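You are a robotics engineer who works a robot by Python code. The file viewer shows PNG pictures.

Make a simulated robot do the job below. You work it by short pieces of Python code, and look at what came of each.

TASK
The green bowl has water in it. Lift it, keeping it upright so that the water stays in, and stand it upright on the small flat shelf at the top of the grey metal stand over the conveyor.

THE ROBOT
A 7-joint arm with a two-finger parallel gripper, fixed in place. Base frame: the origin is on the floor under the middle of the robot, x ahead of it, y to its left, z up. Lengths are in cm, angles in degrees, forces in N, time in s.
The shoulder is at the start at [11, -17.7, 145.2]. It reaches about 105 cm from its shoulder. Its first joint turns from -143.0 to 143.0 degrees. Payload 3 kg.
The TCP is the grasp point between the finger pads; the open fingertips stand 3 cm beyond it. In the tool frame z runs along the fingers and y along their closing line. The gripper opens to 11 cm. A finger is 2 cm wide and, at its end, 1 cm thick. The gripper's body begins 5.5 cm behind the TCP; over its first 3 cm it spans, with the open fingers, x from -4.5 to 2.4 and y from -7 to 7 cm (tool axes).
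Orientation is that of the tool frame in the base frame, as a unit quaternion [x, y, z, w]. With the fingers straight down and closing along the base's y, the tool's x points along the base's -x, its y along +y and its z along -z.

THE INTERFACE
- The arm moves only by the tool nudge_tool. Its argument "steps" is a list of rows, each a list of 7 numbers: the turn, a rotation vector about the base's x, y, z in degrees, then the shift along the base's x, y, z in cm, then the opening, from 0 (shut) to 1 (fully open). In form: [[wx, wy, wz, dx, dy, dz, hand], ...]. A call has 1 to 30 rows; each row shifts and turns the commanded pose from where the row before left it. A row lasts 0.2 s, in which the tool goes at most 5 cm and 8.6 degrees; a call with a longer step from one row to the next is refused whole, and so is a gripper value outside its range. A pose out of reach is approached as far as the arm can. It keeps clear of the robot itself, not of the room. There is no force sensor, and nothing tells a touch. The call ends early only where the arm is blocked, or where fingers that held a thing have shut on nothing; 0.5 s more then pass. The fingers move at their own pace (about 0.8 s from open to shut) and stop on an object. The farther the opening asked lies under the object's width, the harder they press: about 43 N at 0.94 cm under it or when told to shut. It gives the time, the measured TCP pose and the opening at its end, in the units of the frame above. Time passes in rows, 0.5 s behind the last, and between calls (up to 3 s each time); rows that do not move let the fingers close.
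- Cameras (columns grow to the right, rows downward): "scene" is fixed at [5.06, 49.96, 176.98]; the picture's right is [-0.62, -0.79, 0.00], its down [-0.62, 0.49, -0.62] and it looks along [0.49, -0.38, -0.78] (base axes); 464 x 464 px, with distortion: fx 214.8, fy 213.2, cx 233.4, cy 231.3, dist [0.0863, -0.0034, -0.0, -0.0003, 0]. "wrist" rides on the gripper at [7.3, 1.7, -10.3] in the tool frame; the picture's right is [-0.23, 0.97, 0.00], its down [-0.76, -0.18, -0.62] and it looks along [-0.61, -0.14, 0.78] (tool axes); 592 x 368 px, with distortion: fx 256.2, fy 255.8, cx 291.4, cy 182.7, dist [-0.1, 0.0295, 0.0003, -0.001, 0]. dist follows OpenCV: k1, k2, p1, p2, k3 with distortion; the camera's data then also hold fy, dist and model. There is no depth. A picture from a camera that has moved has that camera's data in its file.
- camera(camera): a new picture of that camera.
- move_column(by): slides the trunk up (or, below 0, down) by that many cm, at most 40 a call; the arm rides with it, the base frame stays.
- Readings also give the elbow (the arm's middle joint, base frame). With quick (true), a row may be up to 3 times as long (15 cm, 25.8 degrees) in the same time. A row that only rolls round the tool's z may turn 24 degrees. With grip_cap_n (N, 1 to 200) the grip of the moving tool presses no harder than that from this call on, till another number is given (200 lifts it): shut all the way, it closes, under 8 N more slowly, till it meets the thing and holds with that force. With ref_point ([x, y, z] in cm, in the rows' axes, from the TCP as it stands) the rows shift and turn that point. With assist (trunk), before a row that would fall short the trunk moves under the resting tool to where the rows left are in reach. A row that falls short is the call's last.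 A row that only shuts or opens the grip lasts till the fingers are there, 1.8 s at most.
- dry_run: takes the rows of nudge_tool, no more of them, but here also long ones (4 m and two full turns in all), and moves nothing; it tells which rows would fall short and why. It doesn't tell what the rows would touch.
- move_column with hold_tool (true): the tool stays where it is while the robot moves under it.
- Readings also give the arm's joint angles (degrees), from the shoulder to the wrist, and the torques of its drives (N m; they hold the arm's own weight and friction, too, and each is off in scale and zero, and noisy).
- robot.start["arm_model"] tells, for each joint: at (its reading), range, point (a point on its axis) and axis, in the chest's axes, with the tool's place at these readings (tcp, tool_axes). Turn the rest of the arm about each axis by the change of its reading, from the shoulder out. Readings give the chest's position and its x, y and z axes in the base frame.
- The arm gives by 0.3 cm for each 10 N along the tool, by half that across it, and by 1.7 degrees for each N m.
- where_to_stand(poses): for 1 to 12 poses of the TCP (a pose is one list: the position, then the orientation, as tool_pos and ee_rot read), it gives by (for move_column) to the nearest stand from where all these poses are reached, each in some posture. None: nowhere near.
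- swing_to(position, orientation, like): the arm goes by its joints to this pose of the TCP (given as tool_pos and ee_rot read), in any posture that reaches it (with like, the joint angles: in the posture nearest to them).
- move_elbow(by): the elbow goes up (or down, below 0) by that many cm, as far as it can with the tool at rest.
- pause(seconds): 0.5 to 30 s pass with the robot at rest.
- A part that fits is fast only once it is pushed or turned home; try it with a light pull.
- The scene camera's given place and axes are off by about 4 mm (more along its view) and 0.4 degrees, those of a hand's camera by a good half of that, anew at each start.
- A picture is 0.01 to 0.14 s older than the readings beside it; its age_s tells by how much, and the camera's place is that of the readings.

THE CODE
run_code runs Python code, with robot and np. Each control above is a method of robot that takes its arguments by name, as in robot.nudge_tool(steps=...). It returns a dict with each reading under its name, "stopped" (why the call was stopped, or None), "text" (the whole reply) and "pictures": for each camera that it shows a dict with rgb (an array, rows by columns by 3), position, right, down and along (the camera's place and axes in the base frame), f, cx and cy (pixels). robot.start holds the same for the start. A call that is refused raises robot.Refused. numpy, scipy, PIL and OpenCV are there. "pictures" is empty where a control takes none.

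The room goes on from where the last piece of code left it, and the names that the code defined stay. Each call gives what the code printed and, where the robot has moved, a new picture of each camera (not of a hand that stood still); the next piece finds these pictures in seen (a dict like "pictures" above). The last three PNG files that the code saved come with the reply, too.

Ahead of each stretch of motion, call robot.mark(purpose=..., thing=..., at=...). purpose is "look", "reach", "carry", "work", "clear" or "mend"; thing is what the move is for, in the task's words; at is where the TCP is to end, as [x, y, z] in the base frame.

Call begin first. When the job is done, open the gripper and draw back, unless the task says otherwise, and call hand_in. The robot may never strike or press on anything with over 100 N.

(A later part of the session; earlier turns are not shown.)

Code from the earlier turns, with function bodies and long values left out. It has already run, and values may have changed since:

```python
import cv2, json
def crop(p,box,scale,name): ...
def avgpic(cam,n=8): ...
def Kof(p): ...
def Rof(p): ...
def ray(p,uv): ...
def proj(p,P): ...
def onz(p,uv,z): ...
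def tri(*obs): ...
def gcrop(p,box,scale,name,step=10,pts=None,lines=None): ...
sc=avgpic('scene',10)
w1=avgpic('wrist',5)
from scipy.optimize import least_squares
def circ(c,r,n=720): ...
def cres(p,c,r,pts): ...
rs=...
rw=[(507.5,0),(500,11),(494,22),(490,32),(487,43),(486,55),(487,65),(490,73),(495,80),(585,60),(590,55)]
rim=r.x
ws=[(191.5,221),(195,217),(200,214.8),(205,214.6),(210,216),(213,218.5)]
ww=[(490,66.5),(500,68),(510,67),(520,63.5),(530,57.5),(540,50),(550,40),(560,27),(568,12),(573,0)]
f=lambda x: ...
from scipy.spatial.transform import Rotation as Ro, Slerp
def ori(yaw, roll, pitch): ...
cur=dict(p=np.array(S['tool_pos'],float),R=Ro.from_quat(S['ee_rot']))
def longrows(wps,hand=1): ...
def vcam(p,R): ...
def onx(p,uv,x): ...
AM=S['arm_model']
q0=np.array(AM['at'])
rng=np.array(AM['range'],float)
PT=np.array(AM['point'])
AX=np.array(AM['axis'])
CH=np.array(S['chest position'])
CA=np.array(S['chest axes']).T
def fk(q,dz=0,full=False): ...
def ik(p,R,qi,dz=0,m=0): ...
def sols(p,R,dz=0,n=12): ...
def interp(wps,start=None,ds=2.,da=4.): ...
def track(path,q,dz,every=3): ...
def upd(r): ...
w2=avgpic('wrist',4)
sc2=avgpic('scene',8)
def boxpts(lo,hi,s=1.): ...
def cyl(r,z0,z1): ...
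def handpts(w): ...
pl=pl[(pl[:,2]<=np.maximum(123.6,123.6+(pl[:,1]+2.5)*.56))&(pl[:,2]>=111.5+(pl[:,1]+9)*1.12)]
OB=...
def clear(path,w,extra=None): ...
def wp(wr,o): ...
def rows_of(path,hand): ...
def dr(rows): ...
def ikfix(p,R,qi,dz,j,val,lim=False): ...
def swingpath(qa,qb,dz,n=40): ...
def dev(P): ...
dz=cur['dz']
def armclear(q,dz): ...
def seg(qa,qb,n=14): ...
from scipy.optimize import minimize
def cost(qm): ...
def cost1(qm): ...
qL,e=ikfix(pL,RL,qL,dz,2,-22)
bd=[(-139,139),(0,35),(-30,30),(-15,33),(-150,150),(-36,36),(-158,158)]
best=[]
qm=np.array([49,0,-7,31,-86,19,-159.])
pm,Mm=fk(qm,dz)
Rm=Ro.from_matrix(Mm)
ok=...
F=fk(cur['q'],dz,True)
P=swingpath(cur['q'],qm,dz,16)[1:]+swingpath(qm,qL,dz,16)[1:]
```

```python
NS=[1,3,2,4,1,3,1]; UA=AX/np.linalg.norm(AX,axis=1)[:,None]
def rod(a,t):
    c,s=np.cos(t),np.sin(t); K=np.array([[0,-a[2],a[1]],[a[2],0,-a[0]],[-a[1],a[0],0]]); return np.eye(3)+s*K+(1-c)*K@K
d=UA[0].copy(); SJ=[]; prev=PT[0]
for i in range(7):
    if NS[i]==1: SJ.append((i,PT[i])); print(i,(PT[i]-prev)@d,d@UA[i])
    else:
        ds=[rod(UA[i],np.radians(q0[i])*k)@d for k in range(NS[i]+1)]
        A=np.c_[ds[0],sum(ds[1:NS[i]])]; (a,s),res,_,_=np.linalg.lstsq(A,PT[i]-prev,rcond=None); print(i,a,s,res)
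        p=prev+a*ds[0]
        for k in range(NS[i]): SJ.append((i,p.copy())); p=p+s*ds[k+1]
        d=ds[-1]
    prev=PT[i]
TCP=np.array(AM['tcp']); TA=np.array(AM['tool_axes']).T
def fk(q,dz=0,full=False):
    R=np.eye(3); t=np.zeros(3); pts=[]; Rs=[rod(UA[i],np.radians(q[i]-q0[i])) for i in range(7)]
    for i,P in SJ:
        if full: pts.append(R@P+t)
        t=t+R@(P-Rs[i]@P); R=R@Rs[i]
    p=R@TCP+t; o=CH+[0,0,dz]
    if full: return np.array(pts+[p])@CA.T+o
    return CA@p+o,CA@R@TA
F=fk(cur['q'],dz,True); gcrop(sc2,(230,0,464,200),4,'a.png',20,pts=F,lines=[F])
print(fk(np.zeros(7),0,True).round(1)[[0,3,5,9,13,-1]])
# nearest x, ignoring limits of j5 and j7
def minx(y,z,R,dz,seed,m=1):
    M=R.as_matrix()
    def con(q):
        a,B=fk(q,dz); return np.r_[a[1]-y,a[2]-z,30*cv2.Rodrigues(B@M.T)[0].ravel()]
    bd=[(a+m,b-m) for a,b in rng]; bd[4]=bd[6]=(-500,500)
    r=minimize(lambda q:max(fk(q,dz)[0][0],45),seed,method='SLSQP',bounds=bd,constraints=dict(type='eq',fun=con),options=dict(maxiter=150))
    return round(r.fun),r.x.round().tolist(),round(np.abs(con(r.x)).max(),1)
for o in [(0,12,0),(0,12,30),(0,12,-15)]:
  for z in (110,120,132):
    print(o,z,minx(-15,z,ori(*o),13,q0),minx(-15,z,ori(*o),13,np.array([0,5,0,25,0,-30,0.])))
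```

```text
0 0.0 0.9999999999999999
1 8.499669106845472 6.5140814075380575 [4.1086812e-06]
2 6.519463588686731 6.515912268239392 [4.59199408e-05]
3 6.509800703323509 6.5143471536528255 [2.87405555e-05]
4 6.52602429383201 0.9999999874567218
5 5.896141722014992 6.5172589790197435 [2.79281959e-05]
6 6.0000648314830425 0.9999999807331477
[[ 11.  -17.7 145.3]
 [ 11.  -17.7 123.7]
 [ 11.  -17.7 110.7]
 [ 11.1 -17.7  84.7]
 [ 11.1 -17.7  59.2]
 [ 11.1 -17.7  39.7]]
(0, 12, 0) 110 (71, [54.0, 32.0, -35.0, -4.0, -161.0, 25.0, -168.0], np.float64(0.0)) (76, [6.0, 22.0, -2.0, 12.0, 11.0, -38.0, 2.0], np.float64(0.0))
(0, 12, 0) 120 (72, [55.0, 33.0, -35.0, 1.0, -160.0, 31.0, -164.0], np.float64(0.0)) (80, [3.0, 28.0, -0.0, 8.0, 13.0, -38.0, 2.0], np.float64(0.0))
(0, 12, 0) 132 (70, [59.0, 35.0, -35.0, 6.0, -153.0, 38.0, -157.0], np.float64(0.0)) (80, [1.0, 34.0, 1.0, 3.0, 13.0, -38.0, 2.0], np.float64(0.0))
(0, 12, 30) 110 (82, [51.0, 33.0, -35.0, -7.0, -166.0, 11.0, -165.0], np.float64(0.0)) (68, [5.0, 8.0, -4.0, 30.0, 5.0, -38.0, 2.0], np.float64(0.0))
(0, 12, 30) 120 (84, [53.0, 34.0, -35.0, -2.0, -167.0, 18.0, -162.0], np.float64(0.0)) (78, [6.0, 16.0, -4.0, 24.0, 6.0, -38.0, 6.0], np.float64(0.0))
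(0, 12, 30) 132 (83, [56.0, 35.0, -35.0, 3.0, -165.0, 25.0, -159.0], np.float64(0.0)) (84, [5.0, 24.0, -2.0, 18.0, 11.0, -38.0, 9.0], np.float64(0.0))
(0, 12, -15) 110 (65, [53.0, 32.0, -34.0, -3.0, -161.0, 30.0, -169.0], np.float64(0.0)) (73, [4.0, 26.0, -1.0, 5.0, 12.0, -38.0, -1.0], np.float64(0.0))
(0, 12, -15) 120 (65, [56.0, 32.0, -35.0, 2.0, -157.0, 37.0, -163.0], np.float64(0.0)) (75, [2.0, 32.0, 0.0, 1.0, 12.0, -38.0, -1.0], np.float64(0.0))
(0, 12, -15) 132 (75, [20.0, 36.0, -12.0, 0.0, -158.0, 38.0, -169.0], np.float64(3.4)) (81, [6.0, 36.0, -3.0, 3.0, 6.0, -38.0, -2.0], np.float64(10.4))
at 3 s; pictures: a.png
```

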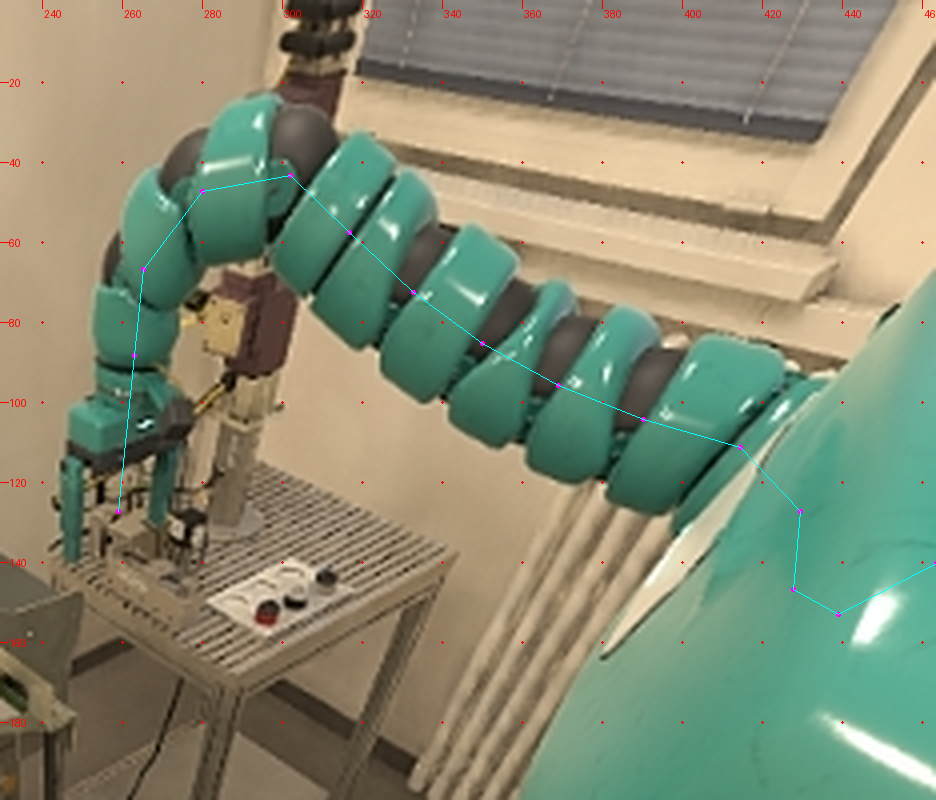

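```python
cands=[onx(sc,(205.6,213),x) for x in (66,60,54)]+[onx(sc,(201,145),x) for x in (66,58,50)]+[onx(sc,(197,130),x) for x in (80,70)]
print(np.round(cands,1).tolist())
for wr,o in [((70,-14,148),(0,35,-12)),((70,-14,148),(10,40,-12)),((70,-15,148),(10,45,-20)),((70,-15,146),(15,45,-15)),((70,-15,146),(0,45,-25))]:
    W=[wp(wr,o)]; c=vcam(*W[0]); P=interp(W,ds=3,da=6)
    print(W[0][0],o,c['position'].round(1),proj(c,cands+[[72,17.6,97]]).round().tolist())
    print(dr(rows_of(P,1))[:150]); track(P,cur['q'],dz,4); print(clear(P,11))
```

```text
[[66.0, 18.1, 105.0], [60.0, 21.2, 112.1], [54.0, 24.3, 119.2], [66.0, 15.8, 137.2], [58.0, 20.3, 142.4], [50.0, 24.8, 147.7], [80.0, 8.9, 134.5], [70.0, 14.4, 140.2]]
[ 65.9  -3.1 132.4] (0, 35, -12) [ 61.   -8.5 142.8] [[310.0, 87.0], [347.0, 39.0], [399.0, -27.0], [552.0, 84.0], [1215.0, -395.0], [158542.0, -124529.0], [450.0, 265.0], [592.0, 151.0], [292.0, 118.0]]
every row is in reach
     [ 68.8 -12.6 132.4] [  54.   36.  -35.    6. -155.   39. -153.] 0.0
     [ 66.9  -6.3 132.4] [  53.   34.  -33.    5. -139.   38. -152.] 0.0
     [ 65.9  -3.1 132.4] [  52.   33.  -33.    5. -132.   37. -153.] 0.0
{'stand': (5.2, [67.3, -7.9, 132.4]), 'conv': (19.9, [65.9, -3.1, 132.4]), 'box': (25.9, [65.9, -3.1, 132.4]), 'purple': (4.2, [65.9, -3.1, 132.4]), 'table': (36.9, [65.9, -3.1, 132.4]), 'table2': (46.9, [68.8, -12.6, 132.4])}
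[ 63.9  -2.6 133.4] (10, 40, -12) [ 60.2  -9.6 143.3] [[292.0, 123.0], [330.0, 86.0], [380.0, 38.0], [496.0, 150.0], [642.0, 30.0], [1875.0, -770.0], [409.0, 304.0], [524.0, 209.0], [270.0, 150.0]]
every row is in reach
     [ 68.6 -12.8 132.6] [  54.   36.  -35.    6. -154.   39. -154.] 0.0
     [ 65.9  -7.  133. ] [  53.   34.  -33.    5. -138.   39. -158.] 0.0
     [ 63.9  -2.6 133.4] [  51.   33.  -31.    4. -127.   38. -161.] 0.0
{'stand': (5.9, [66.6, -8.4, 132.9]), 'conv': (20.9, [63.9, -2.6, 133.4]), 'box': (26.6, [63.9, -2.6, 133.4]), 'purple': (6.1, [63.9, -2.6, 133.4]), 'table': (37.6, [63.9, -2.6, 133.4]), 'table2': (47.0, [68.6, -12.8, 132.6])}
[ 61.2  -3.4 135. ] (10, 45, -20) [ 59.3 -11.3 144.8] [[281.0, 166.0], [316.0, 132.0], [358.0, 92.0], [463.0, 189.0], [548.0, 99.0], [698.0, -36.0], [398.0, 336.0], [491.0, 241.0], [260.0, 191.0]]
every row is in reach
     [ 68.3 -13.  132.7] [  55.   37.  -35.    5. -153.   39. -155.] 0.0
     [ 64.8  -8.2 133.9] [  53.   36.  -32.    4. -132.   39. -160.] 0.0
     [ 61.2  -3.4 135. ] [  51.   36.  -31.    1. -115.   39. -168.] 0.0
{'stand': (7.2, [66.6, -10.6, 133.3]), 'conv': (22.7, [68.3, -13.0, 132.7]), 'box': (28.1, [63.0, -5.8, 134.4]), 'purple': (8.1, [61.2, -3.4, 135.0]), 'table': (38.9, [62.1, -4.6, 134.7]), 'table2': (47.0, [68.3, -13.0, 132.7])}
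[ 61.7  -3.4 132.7] (15, 45, -15) [ 59.4 -11.5 142.2] [[284.0, 159.0], [323.0, 125.0], [371.0, 86.0], [484.0, 194.0], [584.0, 104.0], [820.0, -61.0], [406.0, 343.0], [511.0, 250.0], [259.0, 183.0]]
every row is in reach
     [ 68.4 -13.  132.5] [  55.   36.  -35.    5. -154.   39. -155.] 0.0
     [ 65.1  -8.2 132.6] [  54.   35.  -33.    5. -136.   39. -161.] 0.0
     [ 61.7  -3.4 132.7] [  51.   33.  -31.    3. -122.   39. -170.] 0.0
{'stand': (6.2, [65.9, -9.4, 132.6]), 'conv': (21.4, [61.7, -3.4, 132.7]), 'box': (25.9, [61.7, -3.4, 132.7]), 'purple': (8.1, [61.7, -3.4, 132.7]), 'table': (36.7, [61.7, -3.4, 132.7]), 'table2': (46.8, [68.4, -13.0, 132.5])}
[ 61.8  -2.5 133.5] (0, 45, -25) [ 59.6 -10.2 143.4] [[285.0, 161.0], [317.0, 121.0], [356.0, 72.0], [485.0, 161.0], [575.0, 46.0], [859.0, -222.0], [431.0, 326.0], [523.0, 213.0], [267.0, 189.0]]
every row is in reach
     [ 68.4 -12.9 132.6] [  54.   37.  -35.    5. -153.   39. -154.] 0.0
     [ 65.1  -7.7 133. ] [  53.   35.  -32.    4. -134.   39. -156.] 0.0
     [ 61.8  -2.5 133.5] [  51.   32.  -31.    3. -120.   39. -158.] 0.0
{'stand': (6.7, [66.8, -10.3, 132.8]), 'conv': (22.4, [62.6, -3.8, 133.4]), 'box': (26.8, [62.6, -3.8, 133.4]), 'purple': (7.4, [62.6, -3.8, 133.4]), 'table': (37.5, [61.8, -2.5, 133.5]), 'table2': (46.9, [68.4, -12.9, 132.6])}
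at 3 s; pictures: scene, wrist
```

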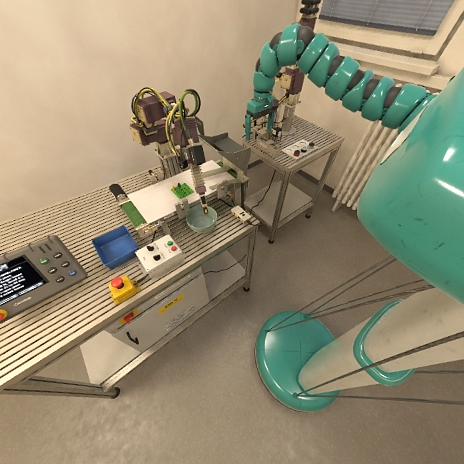

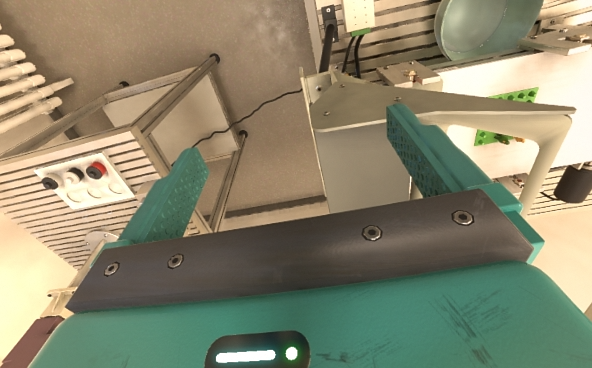

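```python
W=[wp((70,-15,147),(5,38,-21))]; P=interp(W,ds=3,da=6); rows=rows_of(P,np.linspace(1,.5,len(P)+1)[1:])
txt=dr(rows); print(txt,W[0][0],clear(P,11))
if 'every row' in txt:
    robot.mark(purpose='reach',thing='green bowl',at=W[0][0].tolist())
    r=upd(robot.nudge_tool(steps=rows))
    w3=avgpic('wrist',4); sc3=avgpic('scene',6)
    gcrop(w3,(180,0,592,270),3,'a.png',20); print(fk(cur['q'],cur['dz'])[0])
```

```text
every row is in reach [ 62.1  -4.4 132.7] {'stand': (6.8, [66.6, -10.5, 132.5]), 'conv': (22.3, [62.1, -4.4, 132.7]), 'box': (26.3, [62.1, -4.4, 132.7]), 'purple': (8.4, [62.1, -4.4, 132.7]), 'table': (37.0, [62.1, -4.4, 132.7]), 'table2': (46.8, [68.3, -13.0, 132.5])}
t: 5.9
tool_pos: [61.81, -4.25, 132.98]
ee_rot: [-0.1, 0.927, 0.312, -0.184]
grip_width: 5.5
joint angles: [52.4, 33.8, -32.1, 3.3, -124.4, 39.3, -159.4]
joint torques: [1.04, 10.07, 2.57, 3.57, 1.84, 0.1, -0.06]
elbow: [51.84, -26.78, 148.91]
joints allow a turn about the tool's z of: [330.0, -10.0]
trunk travel left (down, up): [-88.9, 0.1]
chest position: [0.26, -0.26, 150.14]
chest axes: [[1.0, 0.0, -0.0021], [0.0, 1.0, 0.0018], [0.0021, -0.0018, 1.0]]
[ 61.57971028  -3.98502137 133.29214886]
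at 6 s; pictures: scene, wrist, a.png
```

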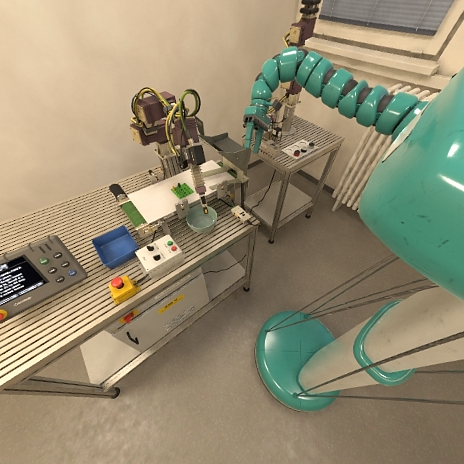

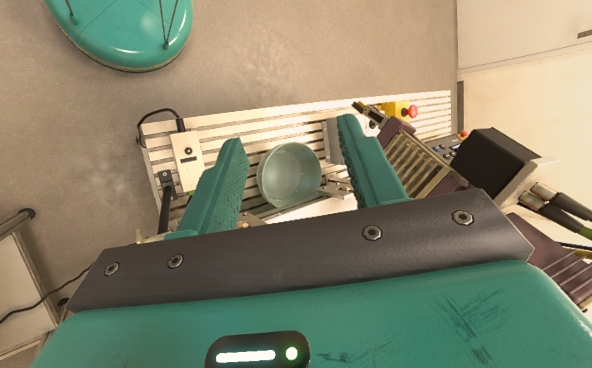

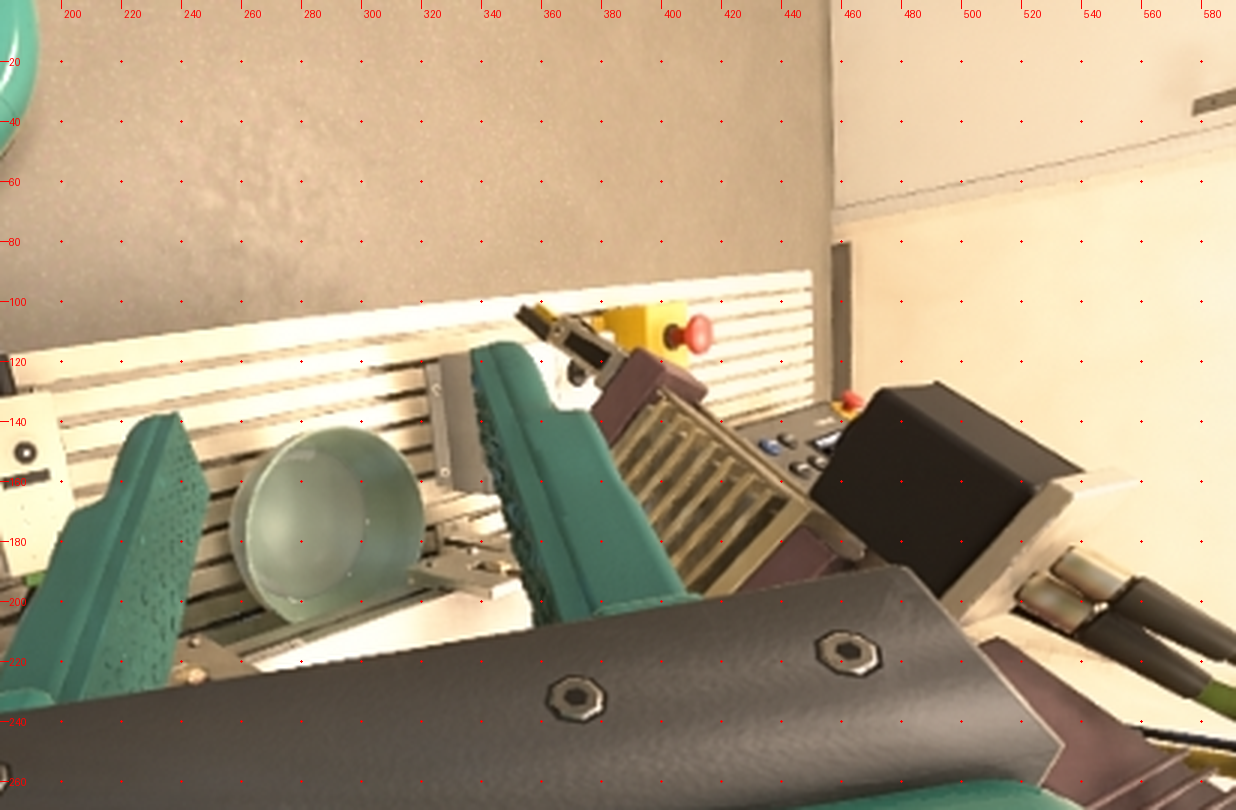

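```python
T={'tip':[(w3,(353.5,103)),(sc,(205.7,213.3))],
'blk_top_front':[(w3,(541,157)),(sc,(194,146))],
'blk_top_-y':[(w3,(526,163)),(sc,(200.8,144.8))],
'blk_bot_-y':[(w3,(472,130)),(sc,(204.6,162))],
'blk_bot_front':[(w3,(492,127)),(sc,(197,164.5))],
'purp_-y':[(w3,(390,116)),(sc,(205.3,191))],
'purp_+y':[(w3,(414,128)),(sc,(195.3,189))],
'plug':[(w3,(556,198)),(sc,(189.7,138.3))],
}
for k,v in T.items(): print(k,*tri(*v))
gcrop(w3,(340,85,592,290),5,'a.png',10)
gcrop(w3,(245,130,335,220),12,'b.png',5,lines=[circ(rim[:3],rim[3])])
gcrop(sc,(160,110,220,220),11,'c.png',5)
```

```text
tip [ 58.66  21.62 113.06] [array([1.3, 1.2]), array([0.6, 0.4])]
blk_top_front [ 65.48  18.73 137.92] [array([2. , 1.1]), array([0.2, 0.5])]
blk_top_-y [ 65.5   16.15 137.47] [array([1.6, 0.9]), array([0.2, 0.4])]
blk_bot_-y [ 62.78  17.05 132.75] [array([1.1, 0.8]), array([0.2, 0.3])]
blk_bot_front [ 62.77  20.21 133.27] [array([-0.5, -0.4]), array([-0.1, -0.1])]
purp_-y [ 61.09  19.13 121.82] [array([1.5, 1.4]), array([0.6, 0.5])]
purp_+y [ 63.04  22.26 123.23] [array([0.8, 0.7]), array([0.3, 0.3])]
plug [ 68.79  18.21 139.14] [array([-0.6, -0.4]), array([-0.1, -0.1])]
at 6 s; pictures: a.png, b.png, c.png
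```

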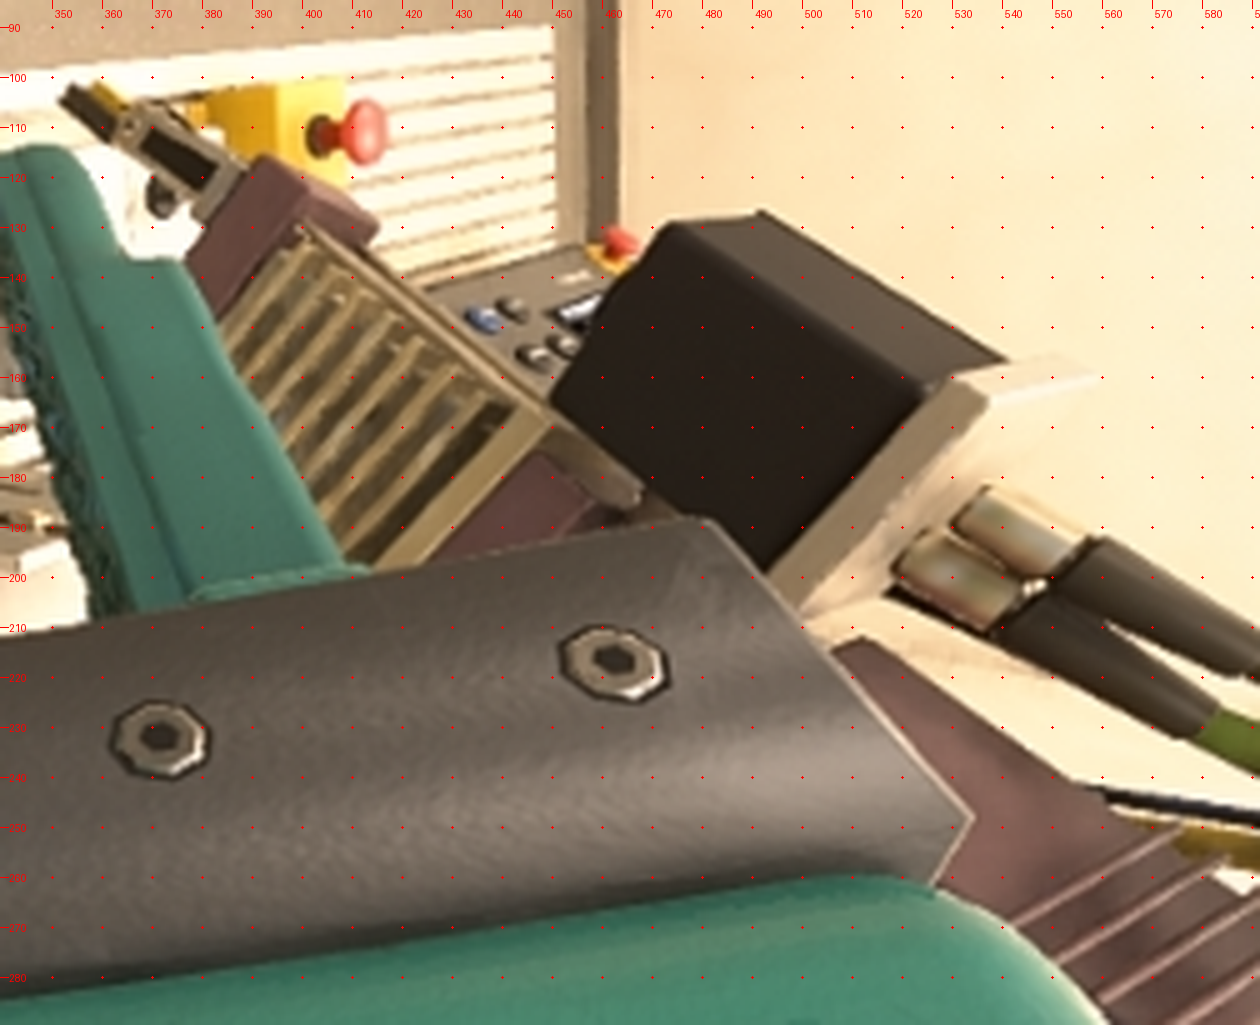

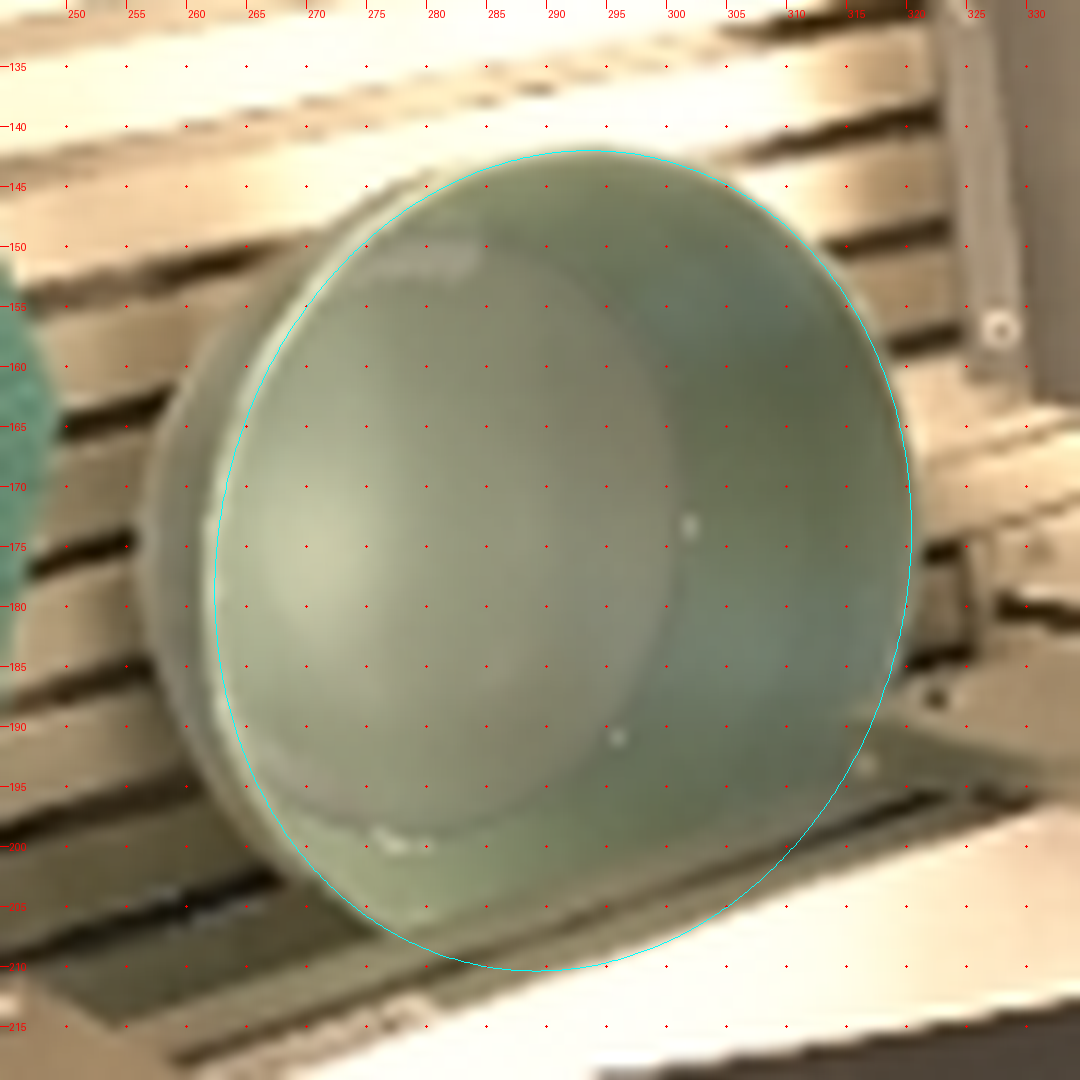

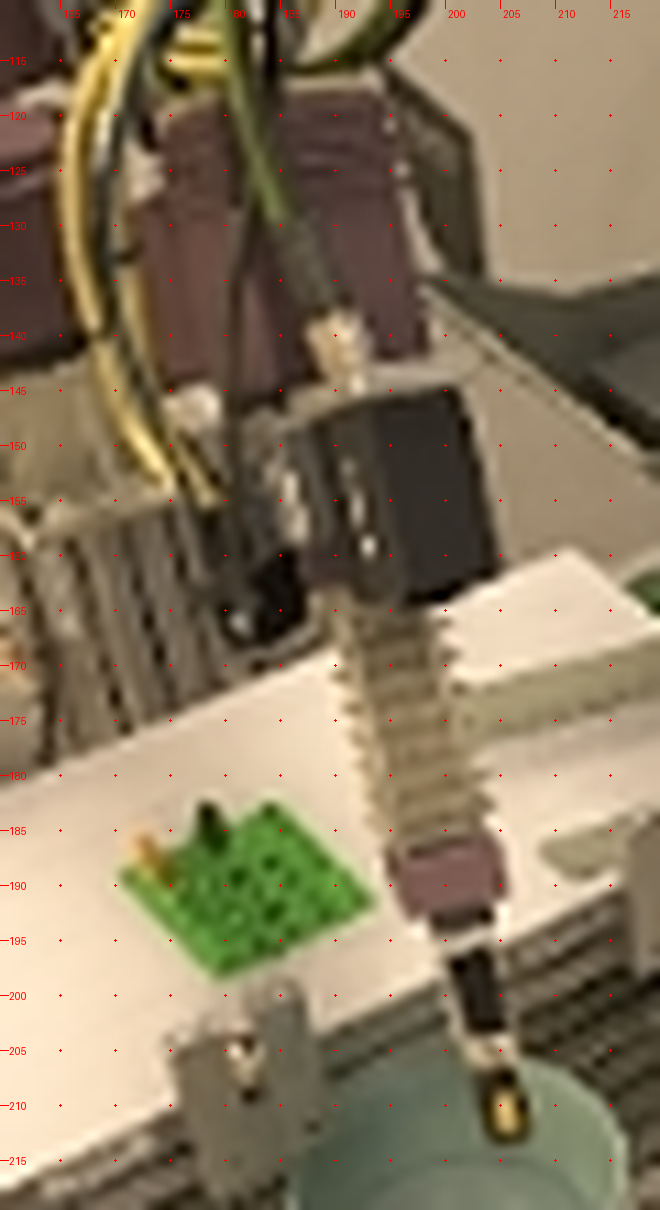

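```python
rw2=[(450.5,0),(446,10),(443,20),(441.3,30),(441.5,40),(444,50),(448,57),(542.5,0),(540,10),(534.5,21),(529,31)]
rw3=[(262,175),(262.3,185),(265,195),(270,202),(264.5,162),(270,153),(276,147.5),(283,143.7),(292,142),(302,143.3),(310,148.5),(316,155.5),(320,165),(321,175),(319,186)]
f=lambda x: [.5*e for e in cres(sc,x[:3],x[3],rs)]+[.5*e for e in cres(w1,x[:3],x[3],rw)]+[.7*e for e in cres(w2,x[:3],x[3],rw2)]+cres(w3,x[:3],x[3],rw3)
r=least_squares(f,rim); print(r.x,np.round(r.fun,1)); rim=r.x
ww2=[(445,47),(450,50),(458,51.5),(470,49),(480,43.5),(490,35),(498,22),(503,11),(506.5,0)]
ww3=[(270,197),(278,199),(286,197.5),(293,192.5),(298.5,185),(301.3,175),(300.5,165),(296,156),(289,151)]
f=lambda x: [.5*e for e in cres(sc,x[:3],x[3],ws)]+[.5*e for e in cres(w1,x[:3],x[3],ww)]+[.7*e for e in cres(w2,x[:3],x[3],ww2)]+cres(w3,x[:3],x[3],ww3)
r=least_squares(f,[72,17.5,92,6]); print('water',r.x,np.round(r.fun,1))
sil=[(w1,[(487,0),(481,10),(476,20),(473,30),(471.5,40),(472.5,50),(476,59),(481,69),(487,77),(491,81)]),(w2,[(442,0),(438,7),(434.5,17),(433.5,27),(434.5,37),(437.5,45),(442,53),(447,58)]),(w3,[(280,144),(272,148),(265,153),(259,162),(255.8,173),(257,185),(261,194),(267,201.5),(274,206.5)])]
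zs=np.arange(88.5,97.6,.75)
for p,uvs in sil:
    print([round(min(np.linalg.norm(onz(p,uv,z)[:2]-rim[:2]) for uv in uvs),2) for z in zs])
print(zs)
print('module corner',tri((w3,(511,212)),(sc,(198,142))))
print('cam cyl',tri((w2,(570,192)),(sc,(183,165))))
print('table',tri((w1,(338,15)),(w2,(327.7,9.5)),(w3,(164.5,174))), tri((w3,(138,124)),(sc,(259,221.3))), tri((w3,(450,90)),(sc,(0,386))))
gcrop(w3,(125,100,215,210),9,'a.png',10)
gcrop(sc3,(230,35,330,165),8,'b.png',10)
```

```text
[71.91768532 17.52353122 97.45133137  7.56917048] [ 0.2  0.3  0.2  0.1  0.  -0.2 -0.3 -0.3 -0.3 -0.2  0.  -0.1 -0.  -0.3
 -0.2 -0.1 -0.1 -0.1 -0.2 -0.2 -0.4 -0.6 -0.3 -0.6 -0.  -0.1 -0.2 -0.
  0.1  0.2  0.2  0.   0.5  0.1  0.4  0.1  0.1  0.5  0.2  0.9  0.7  0.4
 -0.  -0.5 -0.3 -0.6 -0.2  0.2  0.3  0.2]
water [71.79853527 17.18354985 92.55833161  5.84944945] [ 0.3  0.  -0.1 -0.3 -0.3 -0.3 -0.2 -0.4 -0.2 -0.1 -0.2 -0.   0.   0.2
  0.2  0.6  0.1  0.2  0.1 -0.2 -0.3 -0.  -0.7 -0.4  0.6  0.2  0.3  0.4
  0.   0.  -0.  -0.  -0.  -0.5]
[np.float64(4.02), np.float64(4.5), np.float64(4.98), np.float64(5.46), np.float64(5.94), np.float64(6.36), np.float64(6.63), np.float64(6.93), np.float64(7.17), np.float64(7.41), np.float64(7.56), np.float64(7.68), np.float64(7.85)]
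[np.float64(4.52), np.float64(4.87), np.float64(5.22), np.float64(5.57), np.float64(5.93), np.float64(6.29), np.float64(6.65), np.float64(7.01), np.float64(7.29), np.float64(7.47), np.float64(7.56), np.float64(7.68), np.float64(7.83)]
[np.float64(4.78), np.float64(5.11), np.float64(5.45), np.float64(5.78), np.float64(6.13), np.float64(6.47), np.float64(6.73), np.float64(6.93), np.float64(7.15), np.float64(7.31), np.float64(7.46), np.float64(7.62), np.float64(7.74)]
[88.5  89.25 90.   90.75 91.5  92.25 93.   93.75 94.5  95.25 96.   96.75
 97.5 ]
module corner (array([ 69.47,  15.01, 136.7 ]), [array([-2.7, -2. ]), array([-0.3, -0.7])])
cam cyl (array([ 86.26,  15.69, 120.3 ]), [array([ -7.2, -14.3]), array([-2.1, -3.9])])
table (array([66.28, -6.75, 89.62]), [array([0.2, 0.4]), array([0.2, 0.1]), array([-0.4, -0.3])]) (array([56.49, -8.77, 88.57]), [array([1.6, 1.1]), array([0.6, 0.1])]) (array([ 56.2 , 101.51,  90.07]), [array([-1.3, -1.1]), array([-2.2, -1.1])])
at 6 s; pictures: a.png, b.png
```

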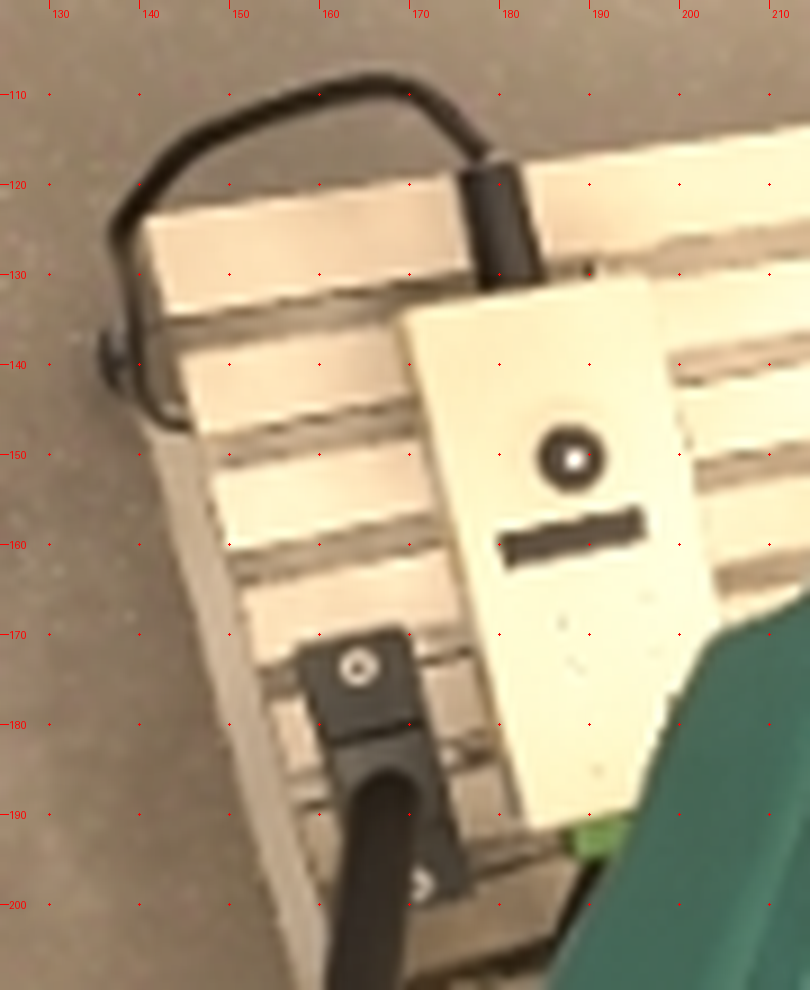

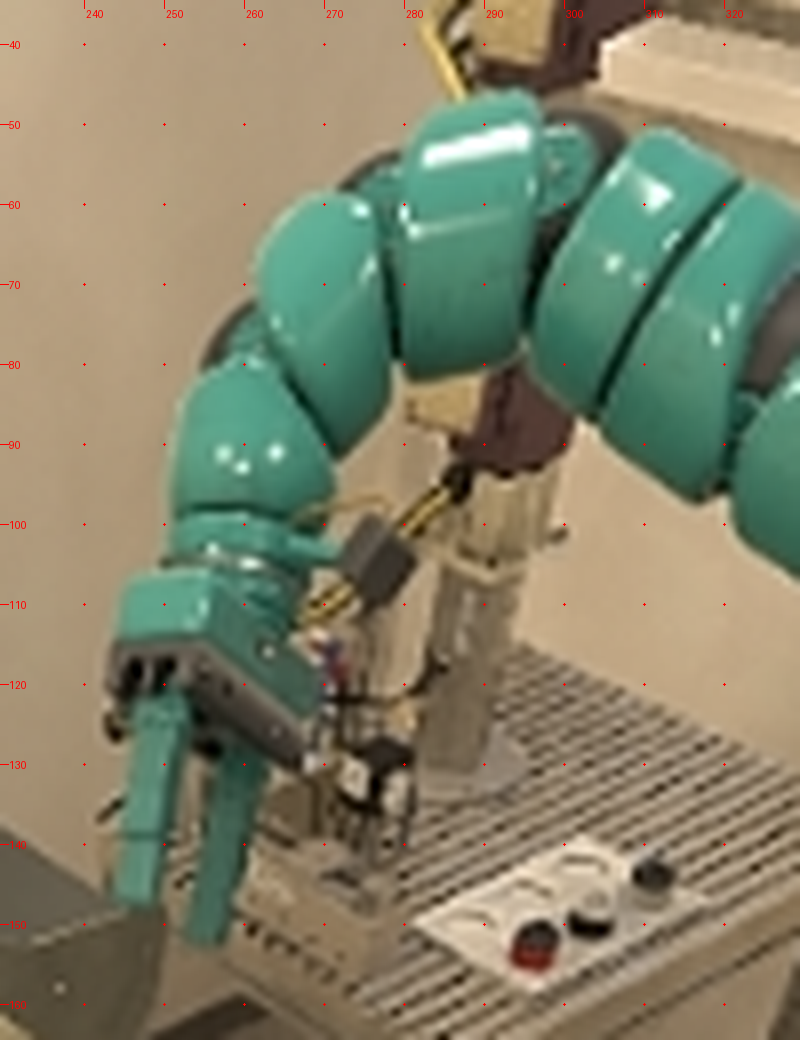

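```python
from scipy.ndimage import distance_transform_edt, map_coordinates
def obox(c0,ax,lo,hi,s=.5): return c0+boxpts(lo,hi,s)@ax
tl=np.radians(24); ax=np.array([[np.cos(tl),0,-np.sin(tl)],[0,1,0],[np.sin(tl),-.07,np.cos(tl)]]); tip=np.array([58.7,21.6,113.])
fan=np.array([onx(sc,(u,v),x) for x in np.arange(73,92,.5) for u in np.arange(196,203.6,1) for v in np.arange(120,135,1.)])
OB['purple']=np.vstack([obox(tip,ax,(-1,-1.2,0),(1.5,1.2,8)),obox(tip,ax,(-1.8,-2.2,8),(5,2.2,20)),obox(tip,ax,(-4.7,-3.9,19.3),(6,3,26.5)),boxpts((68,13,128),(85,24,146),.7),boxpts((67,12.5,139),(85,22,158),.7),fan,boxpts((78,11,116),(90,22,128),.7)])
OB['table']=boxpts((56,-9,88),(95,45,89.2),.5); OB['ctl']=boxpts((58,28.5,89),(69,45,98),.7)
OB['box']=np.vstack([boxpts((55,-4.6,89),(70,.6,93.5),.5),obox(np.array([68,-6.7,89.5]),np.array([[1,0,0],[0,1,0],[.3,0,1]]),(-1,-1,0),(1,1,16))])
OB['conv']=np.vstack([boxpts((76.3,-10,100),(95,45,104.3),.5),boxpts((75,-1,100),(76.3,4.7,109),.5),boxpts((75,21.5,100),(76.3,27,109),.5)])
OB['stand']=np.vstack([pl,pl+[17.5,0,0],boxpts((72,4,127),(89.5,5,127.8),.5),boxpts((71.5,-13,100),(76,-7,112),.5),np.array([[x,y,111.5+(y+9)*1.12] for x in np.arange(72,89.5,.5) for y in np.arange(-9,5,.4)])])
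G0=np.array([30,-45,85.]); GS=.5; occ=np.ones((150,180,180),bool)
I=np.round((np.vstack([v for k,v in OB.items() if k not in('table2',)])-G0)/GS).astype(int); I=I[((I>=0)&(I<occ.shape)).all(1)]; occ[tuple(I.T)]=False
SD=distance_transform_edt(occ)*GS
sdf=lambda X: map_coordinates(SD,((X-G0)/GS).T,order=1,mode='nearest')
def surf(lo,hi,s):
    B=boxpts(lo,hi,s); return B[(np.isclose(B,lo)|np.isclose(B,hi)).sum(1)>=2]
def HP(w): return np.vstack([surf((-1,w/2,-5.5),(1,w/2+1.4,3),2),surf((-1,-w/2-1.4,-5.5),(1,-w/2,3),2),surf((-4.5,-7,-10),(2.4,7,-5.5),1.5),surf((5.8,-.3,-13.4),(10.2,4.1,-9),2)])
AR=np.array([5.8,5.6,5.4,5.2,5,4.8,4.6,4.3,4,3.7])  # radii at sub-joints 5..14
def armsph(q,dz):
    F=fk(q,dz,True)[5:15]; return np.vstack([F,(F[1:]+F[:-1])/2]),np.r_[AR,(AR[1:]+AR[:-1])/2]
X,Rr=armsph(cur['q'],cur['dz'])
pts=np.vstack([cur['p']+cur['R'].apply(HP(5.5))]); 
L=[]
for c,r_ in zip(X[:10],Rr[:10]):
    v=c-sc['position']; a=np.cross(v,[0,0,1]); a/=np.linalg.norm(a); b=np.cross(v,a); b/=np.linalg.norm(b); L.append([c+r_*(np.cos(t)*a+np.sin(t)*b) for t in np.linspace(0,6.29,30)])
gcrop(sc3,(230,30,420,170),6,'a.png',20,pts=pts,lines=L)
E=np.vstack([tip+surf(*a,1)@ax for a in [((-1,-1.2,0),(1.5,1.2,8)),((-1.8,-2.2,8),(5,2.2,20)),((-4.7,-3.9,19.3),(6,3,26.5))]]+[surf((68,13,128),(85,24,146),1),surf((67,12.5,139),(85,22,158),1),fan[::30],pl[::8]])
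gcrop(sc3,(140,70,260,220),7,'b.png',20,pts=E); gcrop(w3,(300,80,592,330),4,'c.png',20,pts=E[(E-w3['position'])@w3['along']>8])
```

```text
at 6 s; pictures: a.png, b.png, c.png
```

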